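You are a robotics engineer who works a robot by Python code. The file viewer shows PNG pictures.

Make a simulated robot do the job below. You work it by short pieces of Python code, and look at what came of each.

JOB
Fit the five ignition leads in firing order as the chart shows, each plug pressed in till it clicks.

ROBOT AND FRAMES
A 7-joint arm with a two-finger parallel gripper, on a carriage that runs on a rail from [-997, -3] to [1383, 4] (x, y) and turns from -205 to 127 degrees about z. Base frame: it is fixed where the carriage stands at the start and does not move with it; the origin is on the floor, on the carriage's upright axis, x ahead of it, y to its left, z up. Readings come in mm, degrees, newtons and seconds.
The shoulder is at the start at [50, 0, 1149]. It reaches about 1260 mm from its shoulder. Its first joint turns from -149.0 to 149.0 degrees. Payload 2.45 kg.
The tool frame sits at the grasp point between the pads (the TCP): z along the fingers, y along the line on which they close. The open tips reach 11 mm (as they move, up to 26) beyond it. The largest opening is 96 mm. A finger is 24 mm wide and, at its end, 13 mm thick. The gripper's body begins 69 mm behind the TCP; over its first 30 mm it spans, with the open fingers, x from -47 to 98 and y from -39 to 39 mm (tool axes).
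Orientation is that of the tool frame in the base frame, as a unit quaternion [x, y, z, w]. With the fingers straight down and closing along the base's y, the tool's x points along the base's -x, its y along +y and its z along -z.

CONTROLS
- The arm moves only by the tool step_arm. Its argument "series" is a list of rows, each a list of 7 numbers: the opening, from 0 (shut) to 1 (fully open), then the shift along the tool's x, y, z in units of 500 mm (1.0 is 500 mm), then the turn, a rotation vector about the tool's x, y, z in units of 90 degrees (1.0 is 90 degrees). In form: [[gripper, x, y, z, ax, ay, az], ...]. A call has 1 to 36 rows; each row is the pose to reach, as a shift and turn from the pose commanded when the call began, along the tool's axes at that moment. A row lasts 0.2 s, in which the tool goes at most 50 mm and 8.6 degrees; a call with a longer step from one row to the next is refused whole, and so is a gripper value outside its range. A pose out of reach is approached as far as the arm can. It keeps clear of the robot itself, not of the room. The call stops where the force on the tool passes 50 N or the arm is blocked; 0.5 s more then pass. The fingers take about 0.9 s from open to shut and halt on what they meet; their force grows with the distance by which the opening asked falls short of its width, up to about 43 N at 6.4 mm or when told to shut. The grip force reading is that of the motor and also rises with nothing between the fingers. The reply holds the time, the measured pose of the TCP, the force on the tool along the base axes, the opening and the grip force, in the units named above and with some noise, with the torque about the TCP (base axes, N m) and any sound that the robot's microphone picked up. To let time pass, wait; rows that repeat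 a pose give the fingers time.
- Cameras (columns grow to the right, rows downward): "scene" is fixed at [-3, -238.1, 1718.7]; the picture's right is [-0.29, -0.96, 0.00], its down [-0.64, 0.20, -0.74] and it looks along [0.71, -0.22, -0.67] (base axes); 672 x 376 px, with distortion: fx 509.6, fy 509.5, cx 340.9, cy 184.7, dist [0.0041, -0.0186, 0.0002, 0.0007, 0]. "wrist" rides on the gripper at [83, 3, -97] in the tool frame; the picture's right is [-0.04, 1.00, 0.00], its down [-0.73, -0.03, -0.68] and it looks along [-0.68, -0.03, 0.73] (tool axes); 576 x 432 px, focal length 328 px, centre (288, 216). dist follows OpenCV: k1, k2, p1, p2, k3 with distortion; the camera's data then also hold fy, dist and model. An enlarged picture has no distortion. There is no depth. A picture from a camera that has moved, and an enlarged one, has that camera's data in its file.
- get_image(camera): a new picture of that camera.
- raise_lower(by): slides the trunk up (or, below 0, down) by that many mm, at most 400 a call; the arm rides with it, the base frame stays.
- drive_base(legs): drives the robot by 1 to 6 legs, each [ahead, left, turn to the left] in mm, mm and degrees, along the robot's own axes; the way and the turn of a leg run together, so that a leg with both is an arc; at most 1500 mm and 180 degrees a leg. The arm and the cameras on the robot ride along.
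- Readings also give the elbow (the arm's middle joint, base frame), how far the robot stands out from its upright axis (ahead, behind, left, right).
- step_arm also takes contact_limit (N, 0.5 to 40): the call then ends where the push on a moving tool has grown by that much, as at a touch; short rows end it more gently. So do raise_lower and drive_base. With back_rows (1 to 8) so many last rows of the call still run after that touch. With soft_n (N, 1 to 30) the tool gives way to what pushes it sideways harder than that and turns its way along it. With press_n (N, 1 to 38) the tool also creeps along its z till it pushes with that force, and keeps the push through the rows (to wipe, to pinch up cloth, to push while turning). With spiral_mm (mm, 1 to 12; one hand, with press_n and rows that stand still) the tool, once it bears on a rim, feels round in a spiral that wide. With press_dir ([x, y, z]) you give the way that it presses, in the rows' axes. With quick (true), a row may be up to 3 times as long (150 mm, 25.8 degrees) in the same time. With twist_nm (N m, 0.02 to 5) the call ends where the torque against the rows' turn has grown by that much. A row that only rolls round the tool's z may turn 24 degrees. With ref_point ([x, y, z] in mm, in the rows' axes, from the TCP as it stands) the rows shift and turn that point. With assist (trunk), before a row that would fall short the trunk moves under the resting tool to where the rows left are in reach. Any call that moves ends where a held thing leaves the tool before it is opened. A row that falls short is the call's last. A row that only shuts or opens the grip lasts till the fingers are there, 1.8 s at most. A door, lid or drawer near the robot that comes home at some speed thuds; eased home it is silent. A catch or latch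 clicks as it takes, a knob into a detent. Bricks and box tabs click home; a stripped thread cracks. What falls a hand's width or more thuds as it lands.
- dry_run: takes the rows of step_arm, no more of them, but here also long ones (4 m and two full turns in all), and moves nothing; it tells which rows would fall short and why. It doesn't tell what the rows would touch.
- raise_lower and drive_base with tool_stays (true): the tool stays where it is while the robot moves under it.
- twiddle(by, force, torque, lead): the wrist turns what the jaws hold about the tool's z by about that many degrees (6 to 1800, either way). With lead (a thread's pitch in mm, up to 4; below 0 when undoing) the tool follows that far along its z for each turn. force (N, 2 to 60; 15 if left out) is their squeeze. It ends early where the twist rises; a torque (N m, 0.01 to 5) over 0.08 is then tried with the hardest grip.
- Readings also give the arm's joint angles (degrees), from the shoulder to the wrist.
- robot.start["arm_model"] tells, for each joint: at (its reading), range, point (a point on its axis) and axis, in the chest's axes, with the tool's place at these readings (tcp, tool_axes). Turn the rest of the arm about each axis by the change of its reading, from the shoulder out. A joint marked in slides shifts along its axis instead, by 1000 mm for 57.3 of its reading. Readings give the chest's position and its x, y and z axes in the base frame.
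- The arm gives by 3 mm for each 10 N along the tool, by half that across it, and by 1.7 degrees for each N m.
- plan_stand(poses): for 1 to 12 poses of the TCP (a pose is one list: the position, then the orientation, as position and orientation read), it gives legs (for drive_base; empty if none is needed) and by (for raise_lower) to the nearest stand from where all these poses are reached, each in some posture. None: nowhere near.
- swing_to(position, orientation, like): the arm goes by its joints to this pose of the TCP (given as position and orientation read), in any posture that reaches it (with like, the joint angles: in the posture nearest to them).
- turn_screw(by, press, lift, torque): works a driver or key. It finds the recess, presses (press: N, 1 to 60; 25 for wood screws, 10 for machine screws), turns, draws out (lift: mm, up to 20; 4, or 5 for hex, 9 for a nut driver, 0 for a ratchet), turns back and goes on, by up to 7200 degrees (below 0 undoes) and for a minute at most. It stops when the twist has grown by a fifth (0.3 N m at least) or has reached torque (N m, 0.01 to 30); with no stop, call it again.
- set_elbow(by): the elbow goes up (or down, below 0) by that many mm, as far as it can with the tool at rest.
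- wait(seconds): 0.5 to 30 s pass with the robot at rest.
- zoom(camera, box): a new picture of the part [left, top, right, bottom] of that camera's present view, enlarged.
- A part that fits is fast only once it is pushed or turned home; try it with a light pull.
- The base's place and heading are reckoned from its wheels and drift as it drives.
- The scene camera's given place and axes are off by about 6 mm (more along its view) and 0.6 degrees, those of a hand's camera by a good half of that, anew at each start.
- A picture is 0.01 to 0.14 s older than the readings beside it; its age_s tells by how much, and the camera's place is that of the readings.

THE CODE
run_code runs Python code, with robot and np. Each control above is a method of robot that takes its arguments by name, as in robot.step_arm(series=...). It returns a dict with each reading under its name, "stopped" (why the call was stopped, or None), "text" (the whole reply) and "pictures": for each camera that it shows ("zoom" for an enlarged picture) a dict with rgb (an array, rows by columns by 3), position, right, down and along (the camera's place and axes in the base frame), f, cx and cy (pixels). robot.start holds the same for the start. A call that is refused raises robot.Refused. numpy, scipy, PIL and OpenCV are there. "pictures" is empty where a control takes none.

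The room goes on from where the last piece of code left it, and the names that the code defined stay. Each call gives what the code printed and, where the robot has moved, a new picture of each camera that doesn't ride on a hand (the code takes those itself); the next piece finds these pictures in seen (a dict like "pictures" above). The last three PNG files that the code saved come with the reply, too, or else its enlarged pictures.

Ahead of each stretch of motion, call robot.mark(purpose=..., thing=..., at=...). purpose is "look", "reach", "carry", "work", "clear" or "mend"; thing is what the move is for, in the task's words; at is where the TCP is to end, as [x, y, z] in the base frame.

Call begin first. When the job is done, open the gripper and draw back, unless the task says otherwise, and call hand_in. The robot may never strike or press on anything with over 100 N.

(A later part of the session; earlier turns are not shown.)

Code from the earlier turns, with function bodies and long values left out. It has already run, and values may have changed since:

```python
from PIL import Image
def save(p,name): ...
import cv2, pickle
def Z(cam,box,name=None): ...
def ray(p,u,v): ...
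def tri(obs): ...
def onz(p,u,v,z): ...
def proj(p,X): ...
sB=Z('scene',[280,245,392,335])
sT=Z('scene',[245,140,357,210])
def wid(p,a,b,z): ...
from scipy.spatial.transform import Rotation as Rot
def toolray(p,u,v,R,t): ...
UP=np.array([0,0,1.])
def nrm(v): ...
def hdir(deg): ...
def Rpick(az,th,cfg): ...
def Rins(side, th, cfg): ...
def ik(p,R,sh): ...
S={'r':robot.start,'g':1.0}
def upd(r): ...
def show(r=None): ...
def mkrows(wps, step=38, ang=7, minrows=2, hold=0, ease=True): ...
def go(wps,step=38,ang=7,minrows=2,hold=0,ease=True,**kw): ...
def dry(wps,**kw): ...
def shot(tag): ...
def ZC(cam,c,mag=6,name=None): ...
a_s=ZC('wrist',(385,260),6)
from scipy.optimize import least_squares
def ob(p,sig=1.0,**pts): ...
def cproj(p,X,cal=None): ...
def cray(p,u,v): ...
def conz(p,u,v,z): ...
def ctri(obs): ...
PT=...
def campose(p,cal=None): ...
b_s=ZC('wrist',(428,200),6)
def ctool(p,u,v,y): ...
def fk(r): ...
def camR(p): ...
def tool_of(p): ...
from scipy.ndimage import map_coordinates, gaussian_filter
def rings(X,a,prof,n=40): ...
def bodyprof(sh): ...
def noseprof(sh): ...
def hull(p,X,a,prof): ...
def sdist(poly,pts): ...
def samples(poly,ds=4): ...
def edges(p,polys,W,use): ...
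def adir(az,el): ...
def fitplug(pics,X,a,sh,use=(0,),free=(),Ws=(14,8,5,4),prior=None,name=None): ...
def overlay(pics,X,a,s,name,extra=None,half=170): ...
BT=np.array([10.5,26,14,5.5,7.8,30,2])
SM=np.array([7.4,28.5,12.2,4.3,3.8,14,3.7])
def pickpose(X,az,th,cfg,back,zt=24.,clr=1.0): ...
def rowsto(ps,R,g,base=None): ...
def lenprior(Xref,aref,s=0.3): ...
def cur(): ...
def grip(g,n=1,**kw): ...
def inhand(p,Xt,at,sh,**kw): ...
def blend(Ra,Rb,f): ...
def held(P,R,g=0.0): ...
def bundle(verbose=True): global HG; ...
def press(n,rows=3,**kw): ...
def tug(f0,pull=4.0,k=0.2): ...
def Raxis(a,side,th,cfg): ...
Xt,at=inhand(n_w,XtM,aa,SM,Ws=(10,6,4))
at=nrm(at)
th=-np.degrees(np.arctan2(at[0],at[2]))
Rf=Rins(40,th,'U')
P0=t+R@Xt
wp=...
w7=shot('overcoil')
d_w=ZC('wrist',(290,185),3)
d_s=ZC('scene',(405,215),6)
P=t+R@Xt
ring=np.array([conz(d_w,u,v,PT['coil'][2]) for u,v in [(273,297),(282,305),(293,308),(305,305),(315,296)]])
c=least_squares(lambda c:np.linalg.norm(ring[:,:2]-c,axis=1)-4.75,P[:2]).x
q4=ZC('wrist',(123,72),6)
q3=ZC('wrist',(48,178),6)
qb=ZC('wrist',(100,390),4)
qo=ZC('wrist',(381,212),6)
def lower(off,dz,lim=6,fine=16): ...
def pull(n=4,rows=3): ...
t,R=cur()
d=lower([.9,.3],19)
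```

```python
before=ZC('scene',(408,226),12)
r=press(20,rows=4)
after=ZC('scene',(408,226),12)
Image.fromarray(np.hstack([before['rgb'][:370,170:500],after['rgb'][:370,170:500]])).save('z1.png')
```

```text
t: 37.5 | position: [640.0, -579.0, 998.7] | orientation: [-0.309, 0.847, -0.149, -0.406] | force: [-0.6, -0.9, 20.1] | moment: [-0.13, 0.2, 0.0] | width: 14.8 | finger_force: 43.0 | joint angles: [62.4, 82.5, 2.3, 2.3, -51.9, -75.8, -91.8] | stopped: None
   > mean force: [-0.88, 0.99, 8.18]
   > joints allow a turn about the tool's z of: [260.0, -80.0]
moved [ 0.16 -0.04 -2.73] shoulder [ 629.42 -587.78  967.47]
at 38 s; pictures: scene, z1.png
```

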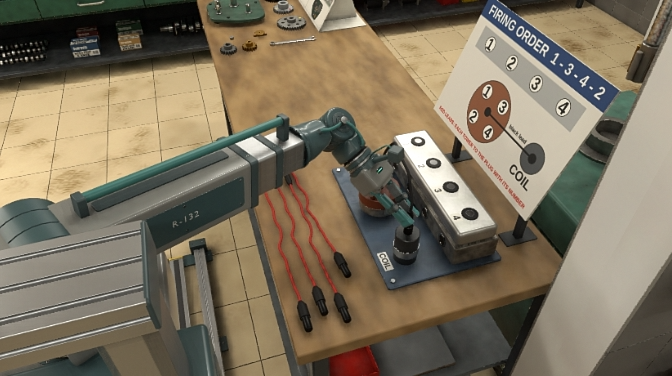

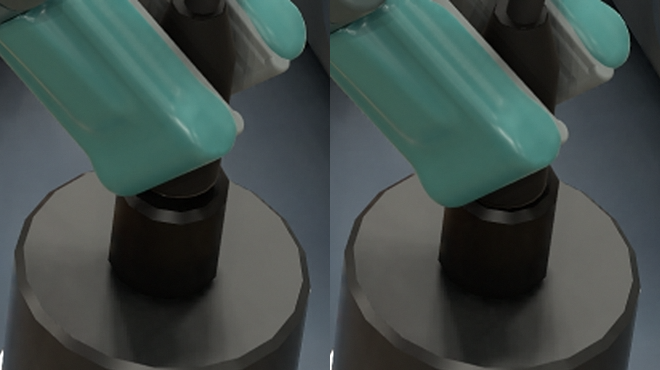

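```python
def release(up,gw):
    t,R=cur(); rows=rowsto([t+[0,0,up]],R,0,(t,R))+rowsto([t+[0,0,up]],R,gw/96,(t,R))
    r=upd(robot.step_arm(series=rows)); S['g']=gw/96; show(r)
t,R=cur()
robot.mark(purpose='clear',thing='black lead, coil plug',at=(t-40*R[:,2]).tolist())
release(4.5,27)
bundle()
def flat(z,s=.15): return lambda X,a:[(X[2]-z)/s,a[2]/.003]
SP={}
for n,X,az,pics in (('L4',[1069,-409.5,868],5,[sT,a_s]),('L3',[969.5,-404.2,868],2,[sT,a_s,b_s]),('L2',[998.5,-372.8,868],1,[sT,a_s,b_s]),('L1',[973,-340.6,868],0,[sT,b_s])):
    SP[n]=fitplug(pics,X,adir(az,0),SM,name='z1.png' if n=='L4' else None)[:2]
BP={}
for n,X,az in (('L1',[540,-343,871],181),('L2',[566,-381,871],181),('L3',[538,-419,871],182),('L4',[642,-451,871],186)):
    X=conz(sB,*dict(L1=(206,303),L2=(270,237),L3=(363,265),L4=(364,83))[n],871)
    Xb,ab,s=fitplug([sB],X,adir(az,0),BT,use=(0,1),free=(0,1,2,3,4,5),prior=lambda X,a:[(X[2]-870.5)/.1,a[2]/.01],name='z2.png' if n=='L3' else None); BP[n]=(Xb,ab)
```

```text
t: 38.4 | position: [639.6, -579.8, 996.2] | orientation: [-0.308, 0.85, -0.145, -0.401] | force: [0.8, 0.5, -1.2] | moment: [0.04, 0.03, -0.03] | width: 27.1 | finger_force: 0.0 | joint angles: [62.6, 82.7, 2.3, 2.3, -51.0, -76.0, -92.0] | stopped: None
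   > joints allow a turn about the tool's z of: [260.0, -80.0]
cal {'s': array([  2.18,  -2.45, -11.49,  -0.26,   0.52,   0.42]), 'w': array([-0.62, -4.05, -3.48,  0.26, -0.14, -0.04]), 'b': array([-1.48, -0.3 ,  0.03])} hinge [ 13.49  61.19 -37.97 -22.45 -22.6   19.59] 
sd [2.51 2.14 2.94 0.1  0.15 0.13 0.24 0.75 0.83 0.09 0.11 0.07 2.46 1.36 0.15 0.67 0.19 0.81 0.83 0.81 0.16]
pose fixes [ 0.03  0.05 -0.33 -0.    0.05  0.03] [ 0.31 -0.29 -0.15 -0.03 -0.    0.05] [ 0.12  0.29  0.51  0.01 -0.04 -0.01] [-0.22  0.43 -0.3  -0.04 -0.03 -0.06] [-0.2  -0.42  0.17  0.02  0.06  0.01]
cen [ 789.05 -587.13  952.75] [0.72 0.48 0.77]
A [ 764.4  -562.76  952.76] [0.7  0.46 0.77]
B [ 764.55 -611.8   952.75] [0.68 0.5  0.77]
C [ 813.57 -562.5   952.74] [0.79 0.5  0.78]
D [ 813.66 -611.54  952.74] [0.77 0.53 0.78]
coil [ 628.44 -587.76  968.17] [0.68 0.48 0.9 ]
w1 [ 891.68 -726.71  960.67] [0.95 0.87 0.8 ]
w2 [ 803.44 -727.17  960.69] [0.74 0.75 0.8 ]
w3 [ 715.2  -727.54  960.68] [0.66 0.7  0.8 ]
w4 [ 626.97 -727.9   960.67] [0.7  0.71 0.8 ]
bolt1 [ 573.19 -537.48  872.43] [0.81 0.6  1.  ]
bolt2 [ 943.9  -536.11  872.44] [1.35 0.73 1.  ]
tK [ 902.54 -494.1   868.53] [2.78 0.79 2.75]
t3 [ 983.39 -403.89  867.32] [2.55 1.12 2.07]
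t2 [1011.27 -372.67  868.16] [2.51 1.24 1.94]
t1 [ 986.4  -340.43  867.83] [2.3  1.33 1.86]
rms 0.338820339032039 []
fit [1070.8  -409.1   867.03] az 5.6 el -0.0  med res 0.03 91
fit [ 969.96 -404.32  867.64] az 2.0 el 0.2  med res 0.48 200
fit [ 998.78 -372.86  867.8 ] az 1.0 el 0.3  med res 0.51 188
fit [ 973.51 -340.65  867.75] az 0.2 el 0.1  med res 0.03 141
fit [ 541.4  -342.74  870.5 ] az -179.6 el 0.0 [10.42 28.73 11.9   4.47  7.64 27.53  2.  ] med res 0.06 82
fit [ 567.42 -381.03  870.5 ] az -178.8 el 0.0 [10.4  28.36 11.81  4.51  7.74 27.83  2.  ] med res 0.05 78
fit [ 538.19 -418.62  870.5 ] az -178.0 el 0.0 [10.38 28.49 12.01  4.49  7.71 27.74  2.  ] med res 0.01 79
fit [ 639.87 -453.32  870.5 ] az -171.9 el -0.0 [11.2  28.14 13.53  4.66  9.79 24.95  2.  ] med res 0.35 64
at 38 s; pictures: scene, z1.png, z2.png
```

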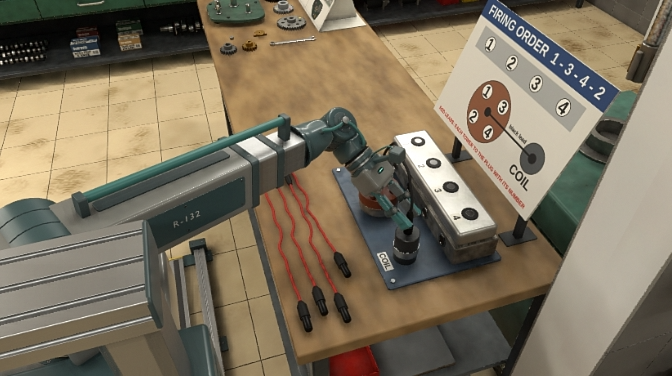

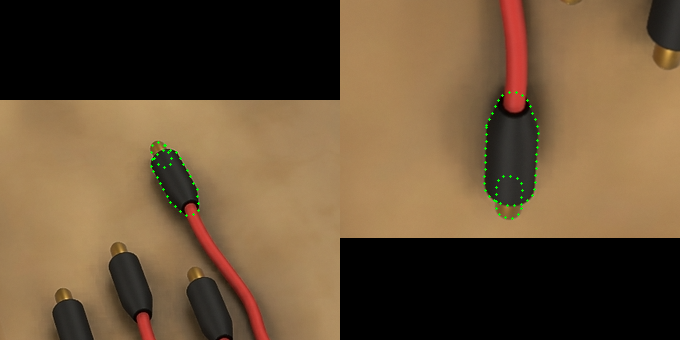

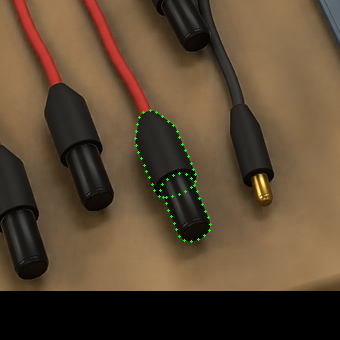

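```python
BT=np.array([10.4,28.5,11.9,4.5,7.7,27.7,2.])
Xt0=np.array([-12.7,0,32.7]); at0=np.array([-.866,0,.5])
def smallpick(n):
    X,a=SP[n]; az=np.degrees(np.arctan2(a[1],a[0])); Rg=Rpick(az,60,'U'); pg=X-Rg@Xt0; pg[2]=889.3; return pg,Rg
pg,Rg=smallpick('L4'); t,R=cur(); g=28/96
robot.mark(purpose='reach',thing='red lead 1, small plug',at=pg.tolist())
wp=[(t-36*R[:,2],R,g),(np.array([745,-495,1025.]),blend(R,Rg,.3),g),(np.array([950,-425,975.]),blend(R,Rg,.8),g),(pg+[-8,0,30],Rg,g),(pg+[0,0,8],Rg,g),(pg,Rg,g)]
dry(wp); go(wp,step=36,hold=1)
w8=shot('L4'); save(w8,'w.png'); n_w=ZC('wrist',(290,170),3)
Xt,at=inhand(n_w,Xt0,at0,SM,Ws=(20,10,6,4),name='z1.png')
s_a=ZC('scene',(390,200),4,'z2.png')
```

```text
every row is in reach
t: 42.4 | position: [1044.6, -411.0, 890.2] | orientation: [-0.051, 0.964, 0.012, 0.259] | force: [0.2, -0.3, -0.1] | moment: [-0.02, -0.01, 0.01] | width: 27.1 | finger_force: 0.0 | joint angles: [45.7, 78.1, 4.2, 4.2, 26.6, -60.9, -61.1] | stopped: None
   > joints allow a turn about the tool's z of: [230.0, -110.0]
fit [1069.99 -411.55  868.64] az 5.6 el 0.1  med res 0.04 78
in tool [-10.96  -2.79  32.99] [-0.87 -0.    0.5 ] theta -60.0 lateral -0.3
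at 42 s; pictures: scene, w.png, z1.png, z2.png
```

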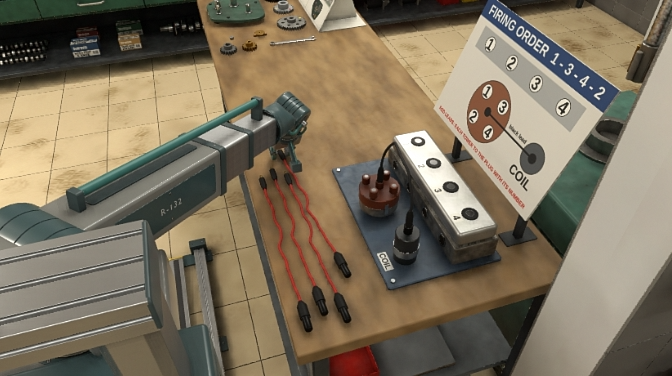

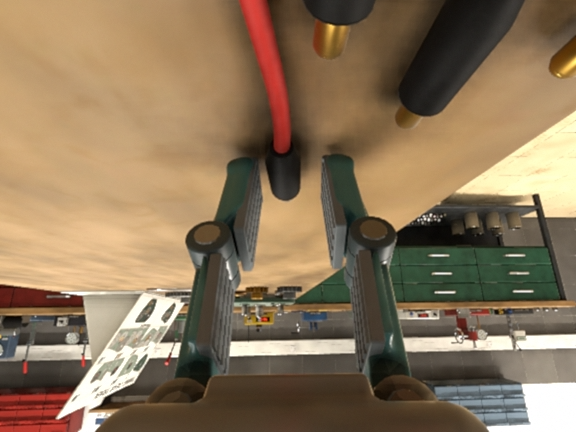

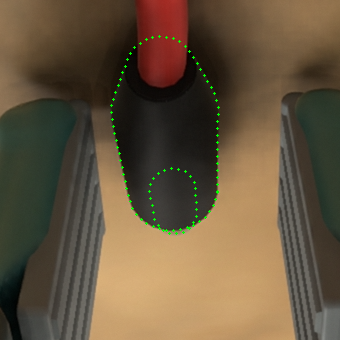

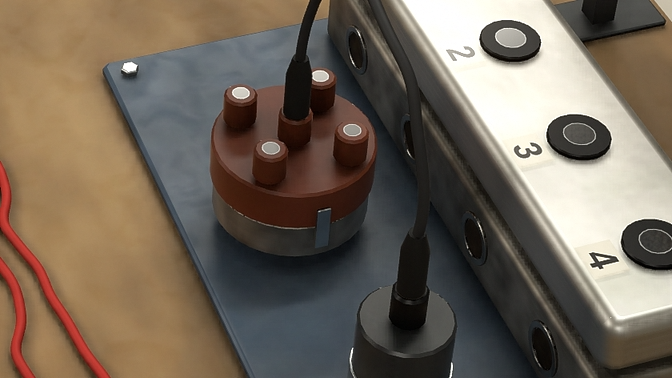

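```python
def snug(Xt_now,Xt_want):
    t,R=cur(); d=R@(Xt_now-Xt_want)
    rows=rowsto([t+d],R,S['g'],(t,R))+rowsto([t+d],R,0,(t,R))
    r=upd(robot.step_arm(series=rows)); S['g']=0; show(r); print('shift',d)
snug(Xt,Xt0)
h=ZC('wrist',(290,170),3); Xt=Xt0.copy(); at=at0.copy()
t,R=tool_of(h); overlay([h],t+R@Xt,R@at,SM,'z1.png')
Rf=Rins(12,60,'U'); t,R=cur(); P0=t+R@Xt
wp=[held(P0+[-6,-3,42],blend(R,Rf,.12)),held([960,-510,975],blend(R,Rf,.55)),held(PT['D']+[30,8,28],blend(R,Rf,.95)),held(PT['D']+[0,0,22],Rf)]
dry(wp); print(ik(wp[-1][0],Rf,[518,1,1203]))
```

```text
t: 43.3 | position: [1043.7, -412.9, 888.8] | orientation: [-0.049, 0.964, 0.012, 0.261] | force: [-0.3, -0.2, 0.0] | moment: [-0.01, -0.02, 0.02] | width: 14.1 | finger_force: 42.8 | joint angles: [46.0, 78.0, 4.3, 4.3, 26.6, -60.7, -61.0] | stopped: None
   > joints allow a turn about the tool's z of: [230.0, -110.0]
shift [-1.06 -2.92 -1.11]
every row is in reach
{'L': 764, 'az': -49, 'el': -7, 'pitch': 111, 'roll': -54, 'r7': -112}
at 43 s; pictures: scene, z1.png
```

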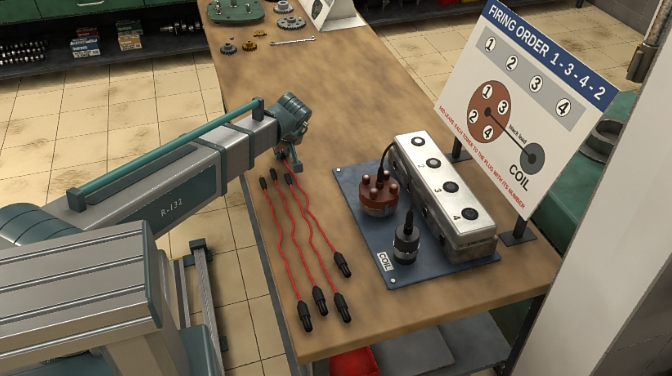

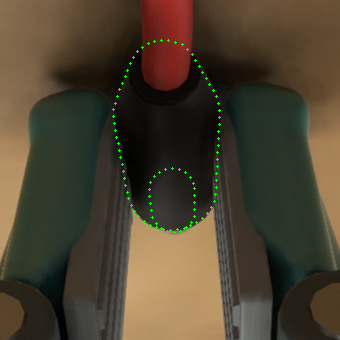

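```python
robot.mark(purpose='carry',thing='red lead 1, small plug to tower 1',at=wp[-1][0].tolist())
go(wp,step=30,ang=6.5,hold=1)
w9=shot('overD'); save(w9,'w.png'); d_w=ZC('wrist',(290,185),3); d_s=ZC('scene',(385,172),6)
d_w['tool']=tool_of(d_w); t,R=d_w['tool']
overlay([d_w],t+R@Xt,R@at,SM,'z1.png',extra=[PT['D']]); save(d_s,'z2.png')
```

```text
t: 47.2 | position: [835.0, -607.7, 1003.0] | orientation: [-0.093, 0.861, -0.052, -0.497] | force: [-0.3, -0.3, -0.6] | moment: [-0.02, -0.05, 0.01] | width: 14.1 | finger_force: 43.4 | joint angles: [49.1, 83.1, 8.7, 8.7, -54.0, -110.9, -68.5] | stopped: None
   > joints allow a turn about the tool's z of: [240.0, -100.0]
at 47 s; pictures: scene, w.png, z1.png, z2.png
```

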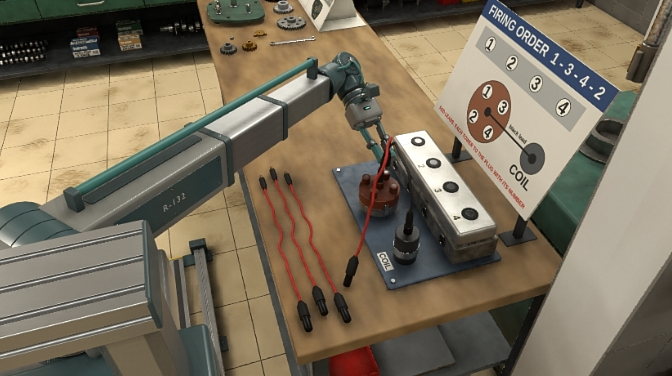

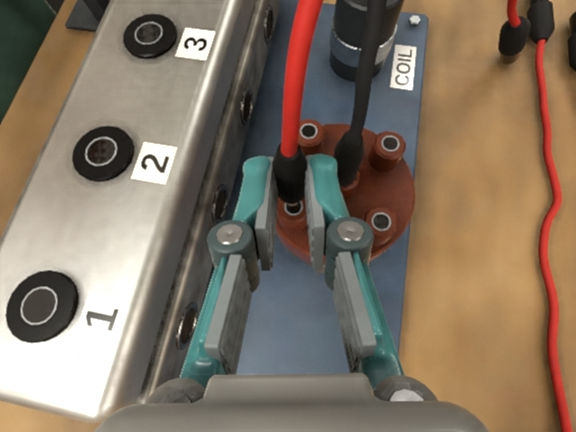

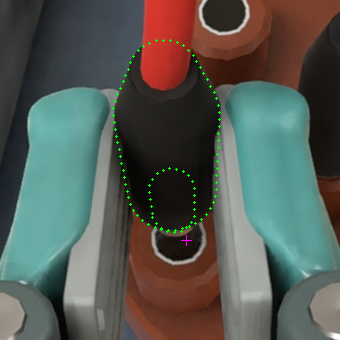

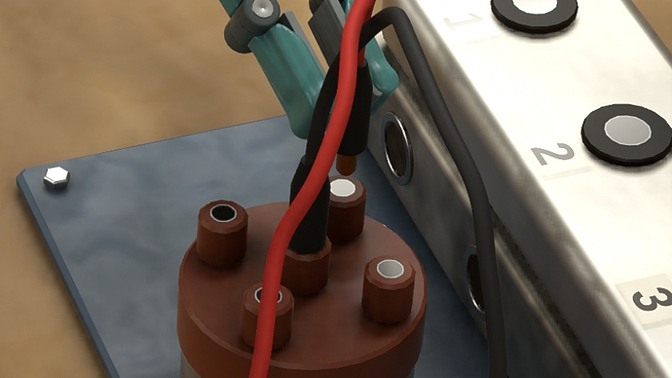

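```python
def ringfit(p,C,r,W=3.0,it=3,minc=25):
    C=np.array(C,float); g=gaussian_filter(p['rgb'].min(2).astype(float),0.8)
    ph=np.linspace(0,2*np.pi,72,endpoint=False); u=np.stack([np.cos(ph),np.sin(ph),0*ph],1)
    for w in np.linspace(W,0.9,it):
        k=np.arange(-w,w+.01,.05); X=C+u[:,None]*(r+k)[None,:,None]
        def val(X): q=cproj(p,X); return map_coordinates(g,[q[...,1]-.5,q[...,0]-.5],order=1)
        v=val(X)-np.maximum(val(X+u[:,None]*.9),val(X-u[:,None]*.9)); j=v.argmax(1); ok=v.max(1)>minc
        pts=X[np.arange(72),j][ok]
        o=least_squares(lambda c:np.linalg.norm(pts[:,:2]-c,axis=1)-r,C[:2],loss='cauchy',f_scale=.15); C[:2]=o.x
    print('ring',C,'n',ok.sum(),'r %.2f'%np.median(np.linalg.norm(pts[:,:2]-C[:2],axis=1)),'res %.2f'%np.median(np.abs(o.fun))); return C
t,R=d_w['tool']; P=t+R@Xt
H=ringfit(d_w,PT['D'],4.75); print('shoulder',P,'off',H-P)
Hb=ringfit(d_w,PT['B'],4.75); print(Hb-PT['B'])
q1=ZC('wrist',(48,306),5); q2=ZC('wrist',(103,153),6); qc=ZC('wrist',(385,185),4)
for p in (q1,q2,qc): p['tool']=d_w['tool']
for n,p,r in (('w1',q1,8.8),('w2',q2,8.8),('A',qc,4.75),('C',qc,4.75)):
    c=ringfit(p,PT[n],r); print(n,c-PT[n]); ob(p,1.5,**{n:cproj(p,c)})
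ob(d_w,1.0,B=cproj(d_w,Hb),D=cproj(d_w,H))
```

```text
ring [ 813.65 -613.    952.74] n 50 r 4.80 res 0.05
shoulder [ 812.64 -613.95  974.58] off [  1.02   0.94 -21.84]
ring [ 764.43 -613.17  952.75] n 72 r 4.85 res 0.10
[-0.12 -1.37  0.  ]
ring [ 891.51 -728.52  960.67] n 72 r 8.80 res 0.05
w1 [-0.17 -1.8   0.  ]
ring [ 803.33 -728.78  960.69] n 72 r 8.80 res 0.05
w2 [-0.11 -1.62  0.  ]
ring [ 764.29 -564.03  952.76] n 72 r 4.82 res 0.07
A [-0.11 -1.27  0.  ]
ring [ 813.42 -563.9   952.74] n 72 r 4.80 res 0.05
C [-0.14 -1.4   0.  ]
at 47 s; pictures: 240_zoom.png, 242_zoom.png, 244_zoom.png
```

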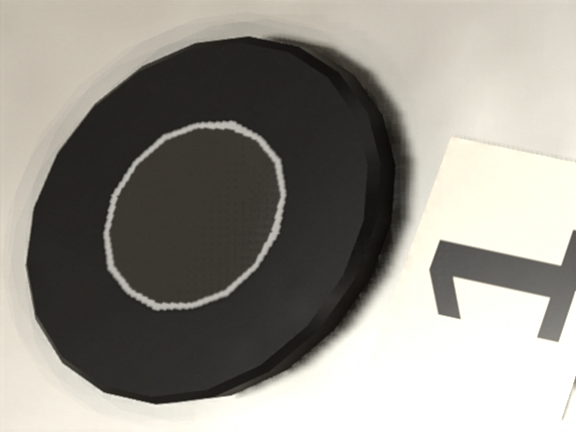

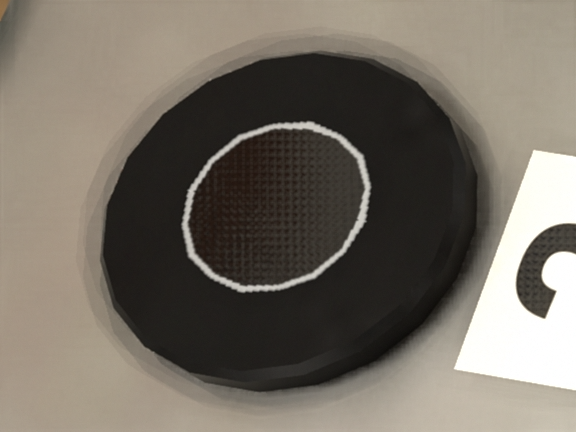

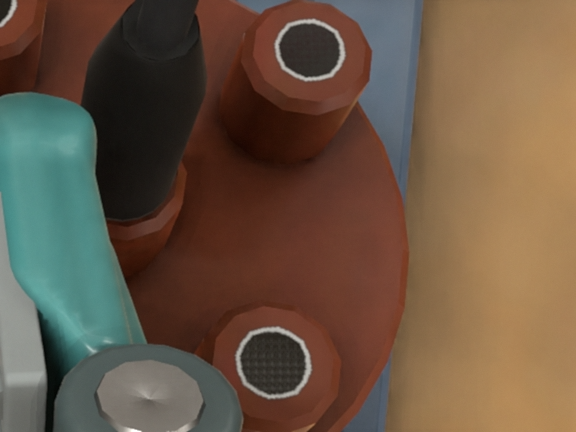

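```python
def tug(pull=3.5,k=0.33):
    f0=S['r']['force'][2]; t,R=cur(); d=(f0+pull)*k
    r=upd(robot.step_arm(series=rowsto([t+[0,0,d*.7],t+[0,0,d],t+[0,0,d]],R,0,(t,R)))); show(r); t2,R2=cur(); print('moved',t2-t,'shoulder',t2+R2@Xt); return r
t,R=cur()
robot.mark(purpose='work',thing='red lead 1, small plug into tower 1',at=(t+[.8,.9,-21.8]).tolist())
d=lower([.8,.9],20)
if d>13:
    r=press(22)
    if 'snap' in r['text']: tug()
f_s=ZC('scene',(385,172),6,'z1.png'); w10=shot('D in'); save(w10,'w.png'); b_s=ZC('scene',(350,275),6,'z2.png')
```

```text
t: 49.8 | position: [834.7, -607.9, 984.2] | orientation: [-0.093, 0.861, -0.052, -0.498] | force: [-0.4, -0.3, -0.8] | moment: [0.03, 0.0, 0.02] | width: 14.1 | finger_force: 42.9 | joint angles: [49.0, 81.7, 8.8, 8.8, -53.9, -110.2, -67.2] | stopped: stopped in row 8: the force on the tool changed by as much as was asked; the commanded pose now lies on the row's line, as far along as the tool got
   > joints allow a turn about the tool's z of: [240.0, -100.0]
moved [ -0.13   0.59 -18.02] shoulder [ 812.97 -612.35  957.26]
t: 50.7 | position: [835.4, -607.7, 978.4] | orientation: [-0.092, 0.858, -0.056, -0.502] | force: [2.3, -2.4, 10.9] | moment: [-0.13, 0.16, 0.05] | width: 14.1 | finger_force: 43.2 | joint angles: [48.9, 81.1, 8.8, 8.8, -54.2, -110.0, -66.6] | stopped: None
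   > mean force: [1.66, -1.11, 7.37]
   > joints allow a turn about the tool's z of: [230.0, -100.0]
   > heard: snap
moved [ 0.32 -0.42 -5.56] shoulder [ 813.07 -613.03  951.91]
t: 51.4 | position: [835.1, -607.8, 978.6] | orientation: [-0.092, 0.86, -0.054, -0.5] | force: [1.5, -0.2, 1.1] | moment: [-0.03, 0.01, -0.04] | width: 14.1 | finger_force: 43.2 | joint angles: [49.0, 81.3, 8.8, 8.8, -53.8, -109.9, -66.8] | stopped: None
   > joints allow a turn about the tool's z of: [240.0, -100.0]
moved [-0.23 -0.1  -0.3 ] shoulder [ 813.01 -613.02  951.47]
at 51 s; pictures: scene, z1.png, w.png, z2.png
```

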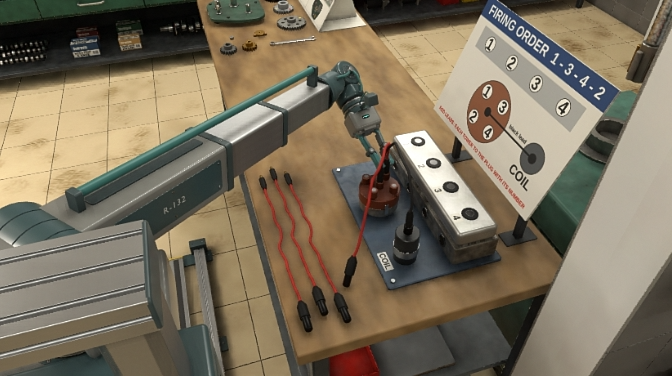

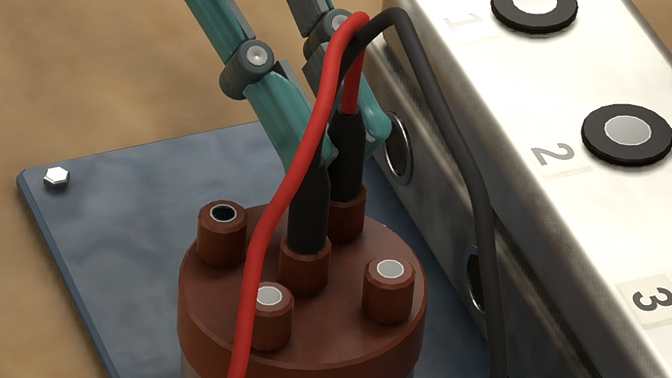

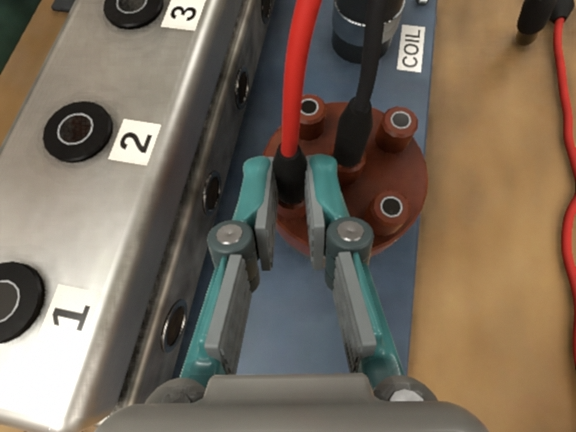

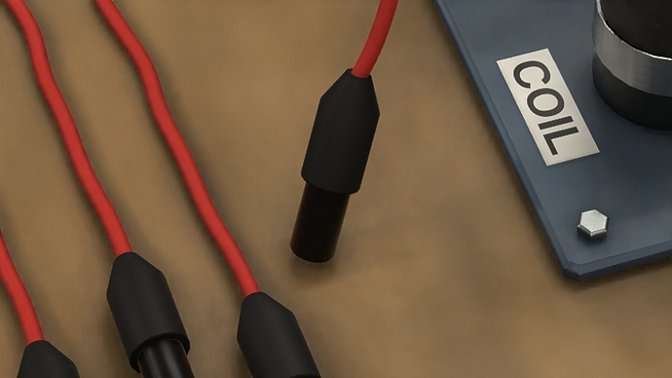

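```python
def lift(d):
    t,R=cur(); r=upd(robot.step_arm(series=rowsto([t+[0,0,d*.8],t+[0,0,d],t+[0,0,d]],R,0,(t,R)))); show(r); t2,R2=cur(); print('moved',t2-t,'shoulder',t2+R2@Xt); return r
lift(1.8)
b_s=ZC('scene',(350,275),6); b_w=ZC('wrist',(528,36),6,'z2.png')
X=conz(b_s,331,182,885); 
Xb,ab,_=fitplug([b_s],X,adir(135,-60),BT,use=(0,1),Ws=(20,12,8,5,4),name='z1.png')
```

```text
t: 52.1 | position: [834.9, -607.9, 978.8] | orientation: [-0.094, 0.862, -0.053, -0.496] | force: [2.5, 0.1, -5.8] | moment: [-0.04, -0.21, 0.0] | width: 14.1 | finger_force: 42.8 | joint angles: [49.1, 81.4, 8.8, 8.8, -53.5, -109.8, -66.9] | stopped: None
   > joints allow a turn about the tool's z of: [240.0, -100.0]
moved [0.35 0.35 0.47] shoulder [ 813.54 -612.56  951.77]
fit [ 605.49 -452.22  888.68] az 136.7 el -59.5  med res 0.05 109
at 52 s; pictures: scene, z2.png, z1.png
```

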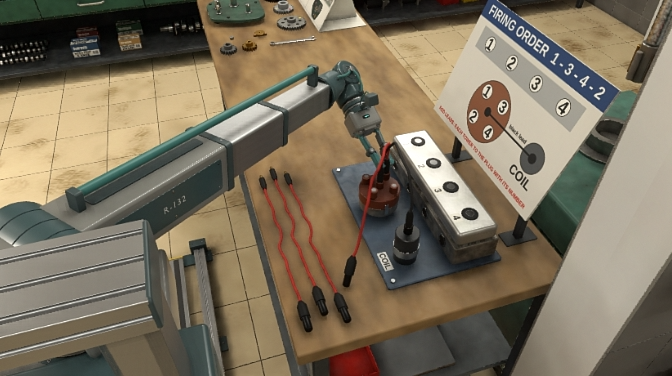

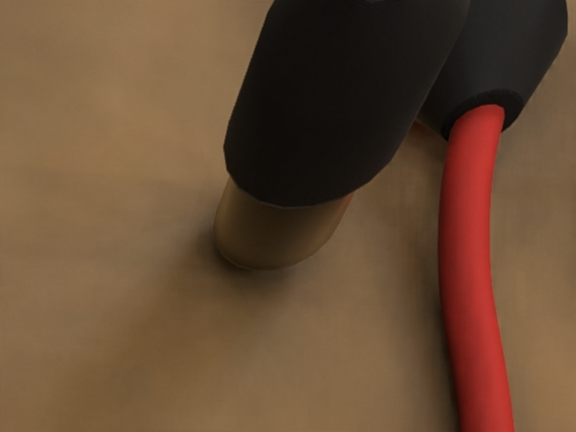

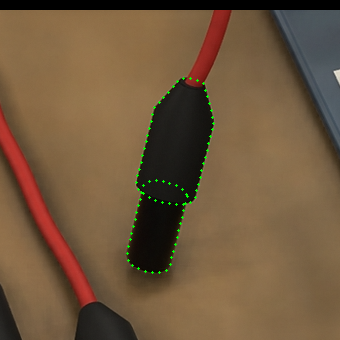

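```python
def rod_pts(P0,Rs,l): return np.vstack([P0,P0+np.cumsum(l*Rs.as_matrix()[:,:,2],0)])
def rod_solve(Rs,P0,R0_,P1,R1,L,Lg,gj=0.8,freetwist=False,nfev=12,kick=0):
    N=len(Rs); l=L/N; w=np.ones((N+1,1))*np.sqrt(np.array([1,1,gj])/l); w[0]*=np.sqrt(2); w[-1]*=np.sqrt(2)
    if freetwist: w[-1,2]=1e-4
    def res(x):
        R=Rot.from_rotvec(x.reshape(-1,3))*Rs; A=Rot.concatenate([R0_,R,R1]); om=(A[:-1].inv()*A[1:]).as_rotvec()
        p=rod_pts(P0,R,l); mid=(p[1:]+p[:-1])/2
        return np.r_[(w*om).ravel(),np.sqrt(2*l*np.maximum((mid[:,2]-500+kick*(mid[:,1]+600)),1)/Lg**3),(p[-1]-P1)*.3]
    o=least_squares(res,np.zeros(3*N),max_nfev=nfev); Rs=Rot.from_rotvec(o.x.reshape(-1,3))*Rs
    return Rs,rod_pts(P0,Rs,l)
def arch0(P0,P1,turn,N=18):
    h=nrm((P1-P0)*[1,1,0]); ax=np.cross(UP,h); return Rot.from_rotvec(np.outer((np.arange(N)+.5)/N*turn,ax)),Rot.from_rotvec(ax*turn)
sc=robot.get_image(camera='scene')['pictures']['scene']; zz=Z('scene',[300,110,500,300]); zz['cam']='scene'; im=zz['rgb'].copy()
def draw(im,p,pts,col):
    for q in cproj(p,pts): cv2.circle(im,(int(q[0]),int(q[1])),2,col,-1)
I=Rot.identity()
for Lg,col in ((70,(0,255,0)),(100,(0,255,255)),(150,(255,0,255))):
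    P0=PT['cen']+[0,0,40.7];P1=PT['coil']+[0,0,40.7]; Rs,R1=arch0(P0,P1,np.pi); Rs,pk=rod_solve(Rs,P0,I,P1,R1,290,Lg,nfev=30); draw(im,zz,pk,col)
    P0=PT['D']+[0,0,40.7];P1=Xb-ab*40.4; Rs,R1=arch0(P0,P1,np.arccos(ab[2])); Rs,pr=rod_solve(Rs,P0,I,P1,R1,360,Lg,nfev=30); draw(im,zz,pr,col); print(Lg,pk[:,2].max(),pr[:,2].max())
Image.fromarray(im).save('z1.png')
```

```text
70 1101.370163863854 1075.778296743944
100 1102.434759435554 1074.7403496045945
150 1102.7619748094723 1074.4608427860599
at 52 s; pictures: z1.png
```

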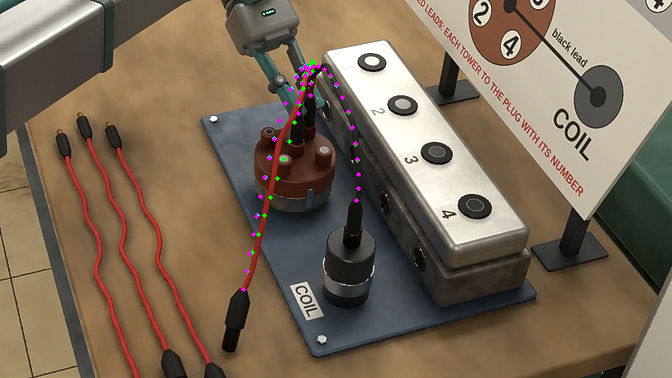

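```python
import time
try:
    import matplotlib; matplotlib.use('Agg'); import matplotlib.pyplot as plt; HAVEPLT=True
except Exception as e: HAVEPLT=False; print(e)
def carry_sim(tw,well,Xb,ab,dphi,dpsi,Lg,L=358,steps=10,kick=0.01):
    P0=PT[tw]+[0,0,40.7];P1=Xb-ab*40.4; Rs,R1=arch0(P0,P1,np.arccos(ab[2])); Rs,p=rod_solve(Rs,P0,I,P1,R1,L,Lg,nfev=10)
    Pe=PT[well]+[0,0,40.4]; az0=np.arctan2(*(P1-P0)[1::-1]); r0=np.linalg.norm((P1-P0)[:2]); r1=np.linalg.norm((Pe-P0)[:2])
    rv=np.cross(R1.apply([0,0,1]),[0,0,-1]); rv=nrm(rv)*np.arcsin(np.linalg.norm(rv))
    for f in np.linspace(0,1,steps+1)[1:]:
        r=r0+(r1-r0)*f; az=az0+np.radians(dphi)*f; P=P0+[r*np.cos(az),r*np.sin(az),0]; P[2]=P1[2]+(Pe[2]-P1[2])*min(1,2*f)
        Rr=Rot.from_euler('z',dpsi*f,degrees=True)*Rot.from_rotvec(rv*min(1,2*f))*R1
        Rs,p=rod_solve(Rs,P0,I,P,Rr,L,Lg,nfev=6 if f<1 else 40,kick=kick)
    return p
def topview(curves,name):
    im=np.full((500,1000,3),255,np.uint8); f=lambda P:(int((P[0]-580)*1.25),int((-450-P[1])*1.25)); g=lambda P:(int(550+(P[1]+850)*1.1),int((1220-P[2])*1.25))
    for n in ('cen','A','B','C','D','coil','w1','w2','w3','w4'):
        for h in (f,g): cv2.circle(im,h(PT[n]),10,(120,120,120),1); cv2.putText(im,n,h(PT[n]+[8,8,0]),0,.4,(0,0,0))
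    for p,col in curves:
        for h in (f,g): cv2.polylines(im,[np.array([h(P) for P in p])],False,col,2)
    Image.fromarray(im).save(name)
t0=time.time(); cur_=[(pk,(0,0,0))]
dphi=np.degrees(np.arctan2(*(PT['w1']-PT['D'])[1::-1])-np.arctan2(*(Xb-ab*40-PT['D'])[1::-1])); print(dphi)
for dp,dpsi,Lg,col in ((dphi,-40,100,(255,0,0)),(dphi,-40,140,(255,150,0)),(dphi,-120,100,(0,160,0)),(dphi+360,135,100,(0,0,255)),(dphi+360,10,100,(200,0,200))):
    p=carry_sim('D','w1',Xb,ab,dp,dpsi,Lg); cur_.append((p,col)); print(dpsi,Lg,p[::3].round(0).tolist(),time.time()-t0)
topview(cur_,'z1.png')
```

```text
No module named 'matplotlib'
-198.9482641757115
-40 100 [[814.0, -612.0, 993.0], [803.0, -632.0, 1047.0], [793.0, -673.0, 1090.0], [815.0, -715.0, 1122.0], [867.0, -735.0, 1112.0], [893.0, -730.0, 1061.0], [892.0, -727.0, 1001.0]] 1.9617207050323486
-40 140 [[814.0, -612.0, 993.0], [806.0, -621.0, 1052.0], [808.0, -642.0, 1107.0], [843.0, -673.0, 1140.0], [886.0, -703.0, 1116.0], [896.0, -720.0, 1060.0], [892.0, -727.0, 1001.0]] 3.0864551067352295
-120 100 [[814.0, -612.0, 993.0], [805.0, -620.0, 1052.0], [805.0, -644.0, 1106.0], [836.0, -680.0, 1137.0], [880.0, -712.0, 1116.0], [895.0, -724.0, 1061.0], [892.0, -727.0, 1001.0]] 4.279907703399658
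135 100 [[814.0, -612.0, 993.0], [819.0, -607.0, 1053.0], [833.0, -618.0, 1109.0], [856.0, -663.0, 1139.0], [877.0, -711.0, 1116.0], [888.0, -729.0, 1061.0], [892.0, -727.0, 1001.0]] 5.31852388381958
10 100 [[814.0, -612.0, 993.0], [827.0, -607.0, 1051.0], [852.0, -615.0, 1104.0], [873.0, -658.0, 1137.0], [883.0, -710.0, 1116.0], [888.0, -729.0, 1061.0], [892.0, -727.0, 1001.0]] 6.797689437866211
at 52 s; pictures: z1.png
```

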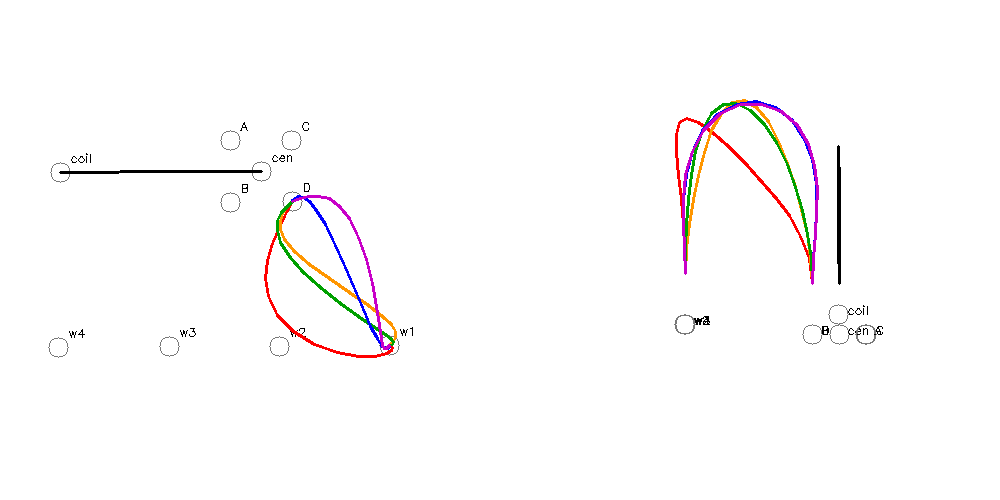

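```python
def gripXt(th,cfg,back=5,zc=16):
    s,c=np.sin(np.radians(th)),np.cos(np.radians(th)); a=np.array([-s if cfg=='U' else s,0,c])
    return np.array([0,0,zc])+a*(12*s+(25-zc)*c+back),a
XtB,atB=gripXt(52,'U'); Rg=Raxis(ab,45,52,'U'); pg=Xb-Rg@XtB; print(XtB,pg,ik(pg,Rg,[518,1,1203]),ik(pg-40*Rg[:,2],Rg,[518,1,1203]))
t,R=cur()
robot.mark(purpose='clear',thing='red lead 1, small plug',at=(t-35*R[:,2]).tolist())
release(-1.2,25)
t,R=cur(); g=38/96
wp=[(t-32*R[:,2],R,25/96),(np.array([855,-520,1000.]),blend(R,Rg,.2),30/96),(np.array([760,-440,975.]),blend(R,Rg,.65),g),(pg-40*Rg[:,2],Rg,g)]
dry(wp)
```

```text
[-15.76   0.    28.31] [ 625.35 -453.62  914.24] {'L': 501, 'az': -54, 'el': -21, 'pitch': 89, 'roll': -57, 'r7': -77} {'L': 502, 'az': -50, 'el': -18, 'pitch': 94, 'roll': -55, 'r7': -77}
t: 53.1 | position: [834.1, -606.0, 978.8] | orientation: [-0.093, 0.86, -0.051, -0.498] | force: [-0.4, 0.5, 0.0] | moment: [-0.01, -0.03, 0.01] | width: 24.9 | finger_force: 0.2 | joint angles: [49.0, 81.3, 8.8, 8.8, -53.8, -110.1, -67.2] | stopped: None
   > joints allow a turn about the tool's z of: [240.0, -100.0]
every row is in reach
at 53 s; pictures: scene
```

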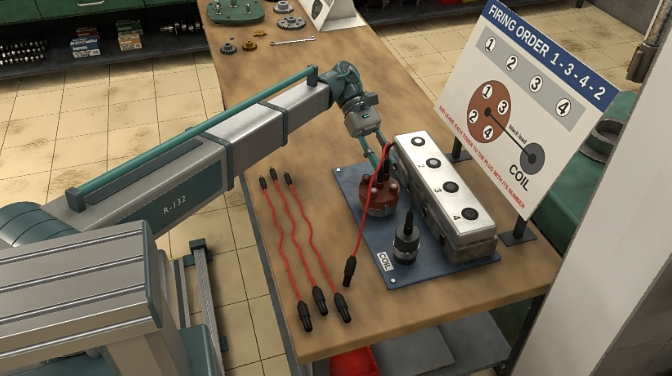

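```python
robot.mark(purpose='reach',thing='red lead 1, plug boot',at=pg.tolist())
go(wp,step=32,hold=1)
w11=shot('pre boot1'); save(w11,'w.png'); m_w=ZC('wrist',(290,150),3); b_s=ZC('scene',(350,275),6)
Xa,aa=inhand(m_w,XtB+[0,0,40],atB,BT,Ws=(20,12,8,5,4),name='z1.png')
fitplug([b_s],Xb,ab,BT,use=(0,1),Ws=(8,5,4),name='z2.png')
```

```text
t: 56.2 | position: [658.4, -439.2, 935.3] | orientation: [-0.436, 0.754, 0.053, -0.488] | force: [-0.6, -1.3, 0.0] | moment: [0.01, 0.02, 0.0] | width: 38.0 | finger_force: 0.0 | joint angles: [50.2, 72.0, 1.3, 1.3, -55.4, -93.9, -102.3] | stopped: None
   > joints allow a turn about the tool's z of: [270.0, -70.0]
fit [ 607.28 -452.41  888.27] az 137.6 el -59.0  med res 0.02 87
in tool [-16.25  -0.8   68.61] [-0.78  0.01  0.62] theta -51.6 lateral 0.6
fit [ 605.49 -452.04  888.76] az 136.9 el -59.7  med res 0.03 109
at 56 s; pictures: scene, w.png, z1.png, z2.png
```

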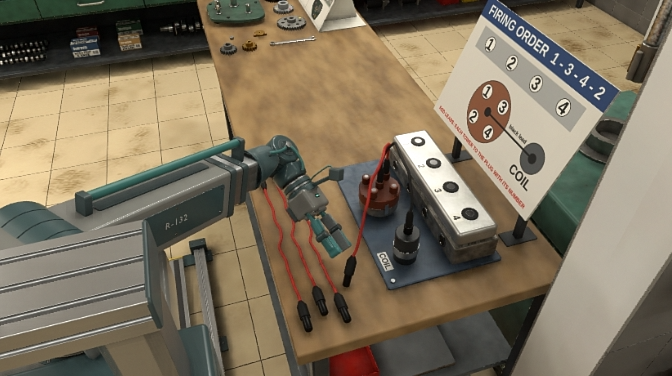

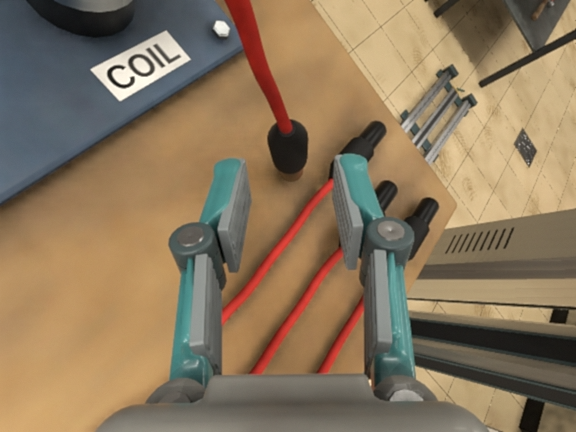

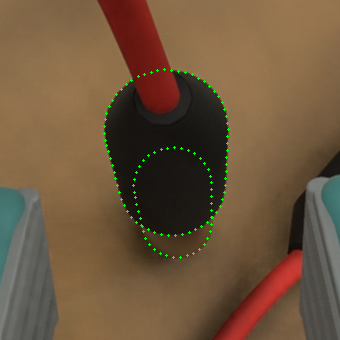

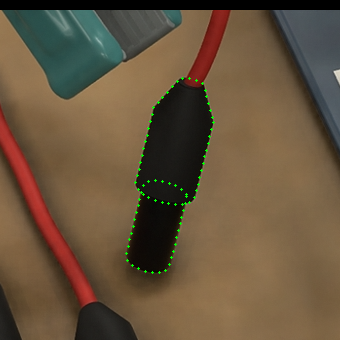

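```python
t,R=cur(); d=Xa-XtB
go([(t+R@d,R,38/96)],step=16)
n_w=ZC('wrist',(290,170),3)
Xt,at=inhand(n_w,XtB,aa,BT,Ws=(10,6,4))
if np.linalg.norm(Xt-XtB)<3.5: grip(0.0)
h=ZC('wrist',(290,170),3); Image.fromarray(np.hstack([n_w['rgb'],h['rgb']])).save('z1.png')
Xt[1]=0; at[1]=0; at=nrm(at); th=-np.degrees(np.arctan2(at[0],at[2]))
t,R=cur(); P0=t+R@Xt; Rm=Rins(28,th,'U'); Rf=Rins(15,th,'U')
wp=[held(P0+[22,0,38],blend(R,Rm,.2)),held([765,-445,975],blend(R,Rm,.75)),held([895,-500,1000],Rm),held([938,-625,1002],blend(Rm,Rf,.6)),held(PT['w1']+[9,14,39],Rf),held(PT['w1']+[0,0,35],Rf)]
dry(wp)
```

```text
t: 57.5 | position: [626.5, -454.2, 911.6] | orientation: [-0.436, 0.754, 0.053, -0.488] | force: [-0.7, 0.2, 0.2] | moment: [-0.01, -0.02, 0.02] | width: 38.0 | finger_force: 0.0 | joint angles: [54.1, 69.3, 1.2, 1.2, -56.7, -89.3, -102.2] | stopped: None
   > joints allow a turn about the tool's z of: [270.0, -70.0]
fit [ 606.28 -451.74  888.59] az 137.0 el -59.1  med res 0.09 98
in tool [-15.1   -0.38  28.54] [-0.79  0.01  0.62] theta -51.9 lateral 0.5
t: 58.5 | position: [626.3, -454.1, 911.5] | orientation: [-0.436, 0.754, 0.053, -0.488] | force: [0.2, 1.3, -0.3] | moment: [0.0, -0.01, 0.02] | width: 20.8 | finger_force: 42.8 | joint angles: [54.1, 69.3, 1.2, 1.2, -56.7, -89.3, -102.2] | stopped: None
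   > mean force: [0.14, -0.01, 0.08]
   > joints allow a turn about the tool's z of: [270.0, -70.0]
every row is in reach
at 59 s; pictures: scene, z1.png
```

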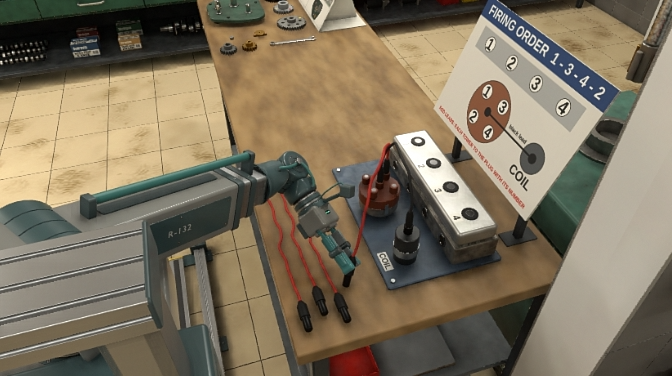

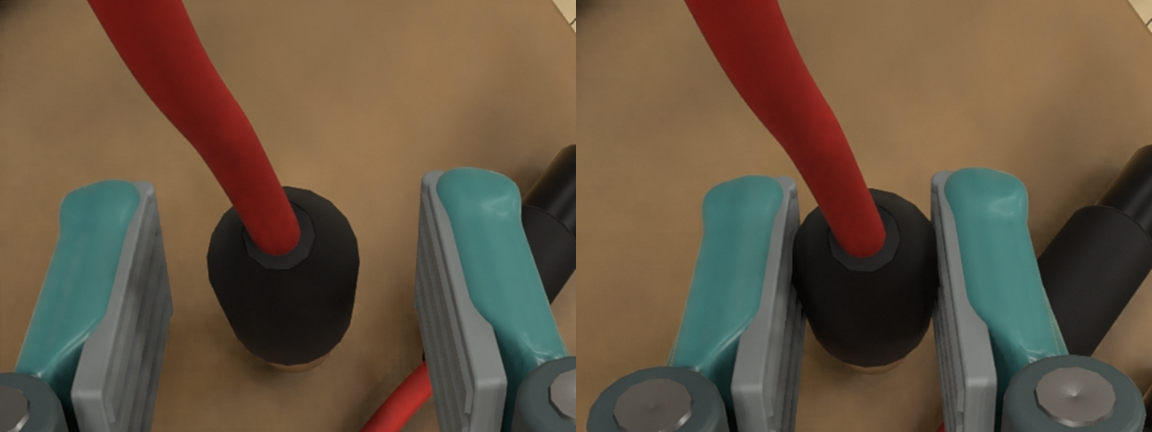

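```python
robot.mark(purpose='carry',thing='red lead 1, boot to plug 1',at=wp[-1][0].tolist())
go(wp,step=32,ang=6.5,hold=1)
w12=shot('over w1'); save(w12,'w.png'); d_w=ZC('wrist',(290,185),3); d_s=ZC('scene',(412,135),5)
d_w['tool']=tool_of(d_w); t,R=d_w['tool']
overlay([d_w,d_s],t+R@Xt,R@at,BT,'z1.png',extra=[PT['w1']]); save(d_s,'z2.png')
P=t+R@Xt; H=ringfit(d_w,PT['w1'],8.8); print('shoulder',P,R@at,'off',H-P)
```

```text
t: 63.0 | position: [906.4, -723.8, 1026.4] | orientation: [-0.12, 0.892, -0.056, -0.433] | force: [-0.4, -0.3, -0.4] | moment: [0.01, -0.01, 0.02] | width: 20.8 | finger_force: 43.0 | joint angles: [51.3, 87.2, 11.9, 11.9, -48.6, -106.7, -72.7] | stopped: None
   > joints allow a turn about the tool's z of: [240.0, -100.0]
ring [ 891.23 -727.05  960.67] n 29 r 8.80 res 0.05
shoulder [ 891.92 -727.07  997.17] [ 0.  0. -1.] off [ -0.68   0.02 -36.5 ]
at 64 s; pictures: scene, w.png, z1.png, z2.png
```

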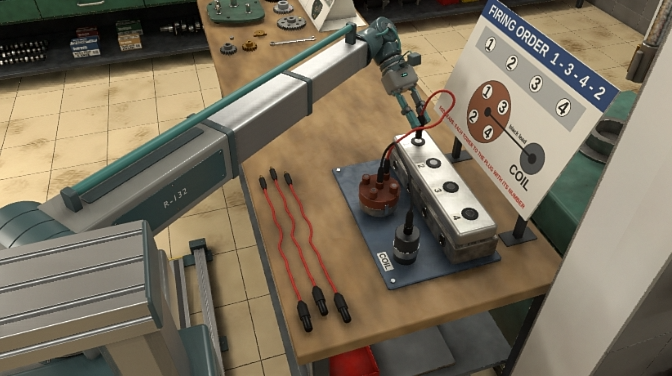

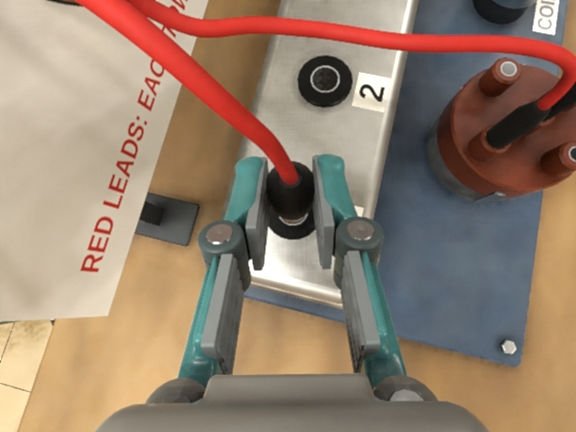

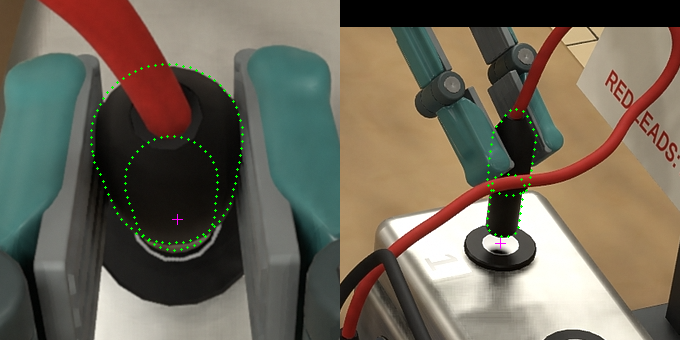

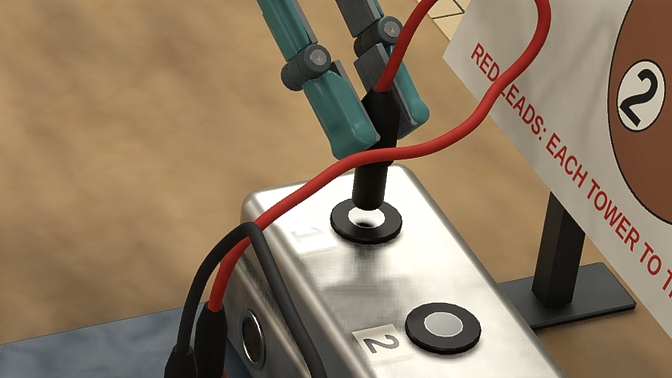

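```python
from scipy.ndimage import distance_transform_edt
def redmask(p):
    r=p['rgb'].astype(float); return (r[...,0]>90)&(r[...,0]>2.3*r[...,1])&(r[...,0]>2.3*r[...,2])
def cable3d(pw,ps,pts,zr=(965,1200)):
    m=distance_transform_edt(redmask(ps)); out=[]
    for u,v in pts:
        o,d=cray(pw,u,v); s=np.arange(20,450,.5); X=o+s[:,None]*d; X=X[(X[:,2]>zr[0])&(X[:,2]<zr[1])]; q=cproj(ps,X)
        val=map_coordinates(m,[q[:,1]-.5,q[:,0]-.5],order=1); j=[i for i in range(1,len(val)-1) if val[i]>1.5 and val[i]>=val[max(0,i-16):i+16].max()]
        print((u,v),[X[i].round(0).tolist() for i in j[:4]])
w12['cam']='wrist'; zz=Z('scene',[360,75,475,190]); zz['cam']='scene'
cable3d(w12,zz,[(565,55),(520,45),(450,43),(400,41),(350,33),(290,26),(240,25),(200,26),(160,13),(240,120),(180,68),(130,22)])
```

```text
(565, 55) []
(520, 45) [[821.0, -653.0, 1040.0]]
(450, 43) [[831.0, -681.0, 1045.0]]
(400, 41) [[833.0, -698.0, 1044.0]]
(350, 33) [[862.0, -717.0, 1079.0], [833.0, -717.0, 1043.0]]
(290, 26) [[873.0, -730.0, 1091.0], [837.0, -740.0, 1046.0]]
(240, 25) [[878.0, -740.0, 1095.0], [845.0, -756.0, 1052.0]]
(200, 26) [[882.0, -747.0, 1097.0], [853.0, -767.0, 1058.0]]
(160, 13) [[883.0, -754.0, 1100.0], [856.0, -778.0, 1064.0]]
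(240, 120) [[891.0, -739.0, 1076.0], [867.0, -756.0, 1020.0]]
(180, 68) [[889.0, -751.0, 1092.0], [865.0, -774.0, 1049.0]]
(130, 22) [[885.0, -760.0, 1099.0], [862.0, -786.0, 1065.0]]
at 64 s; pictures: 310_zoom.png
```

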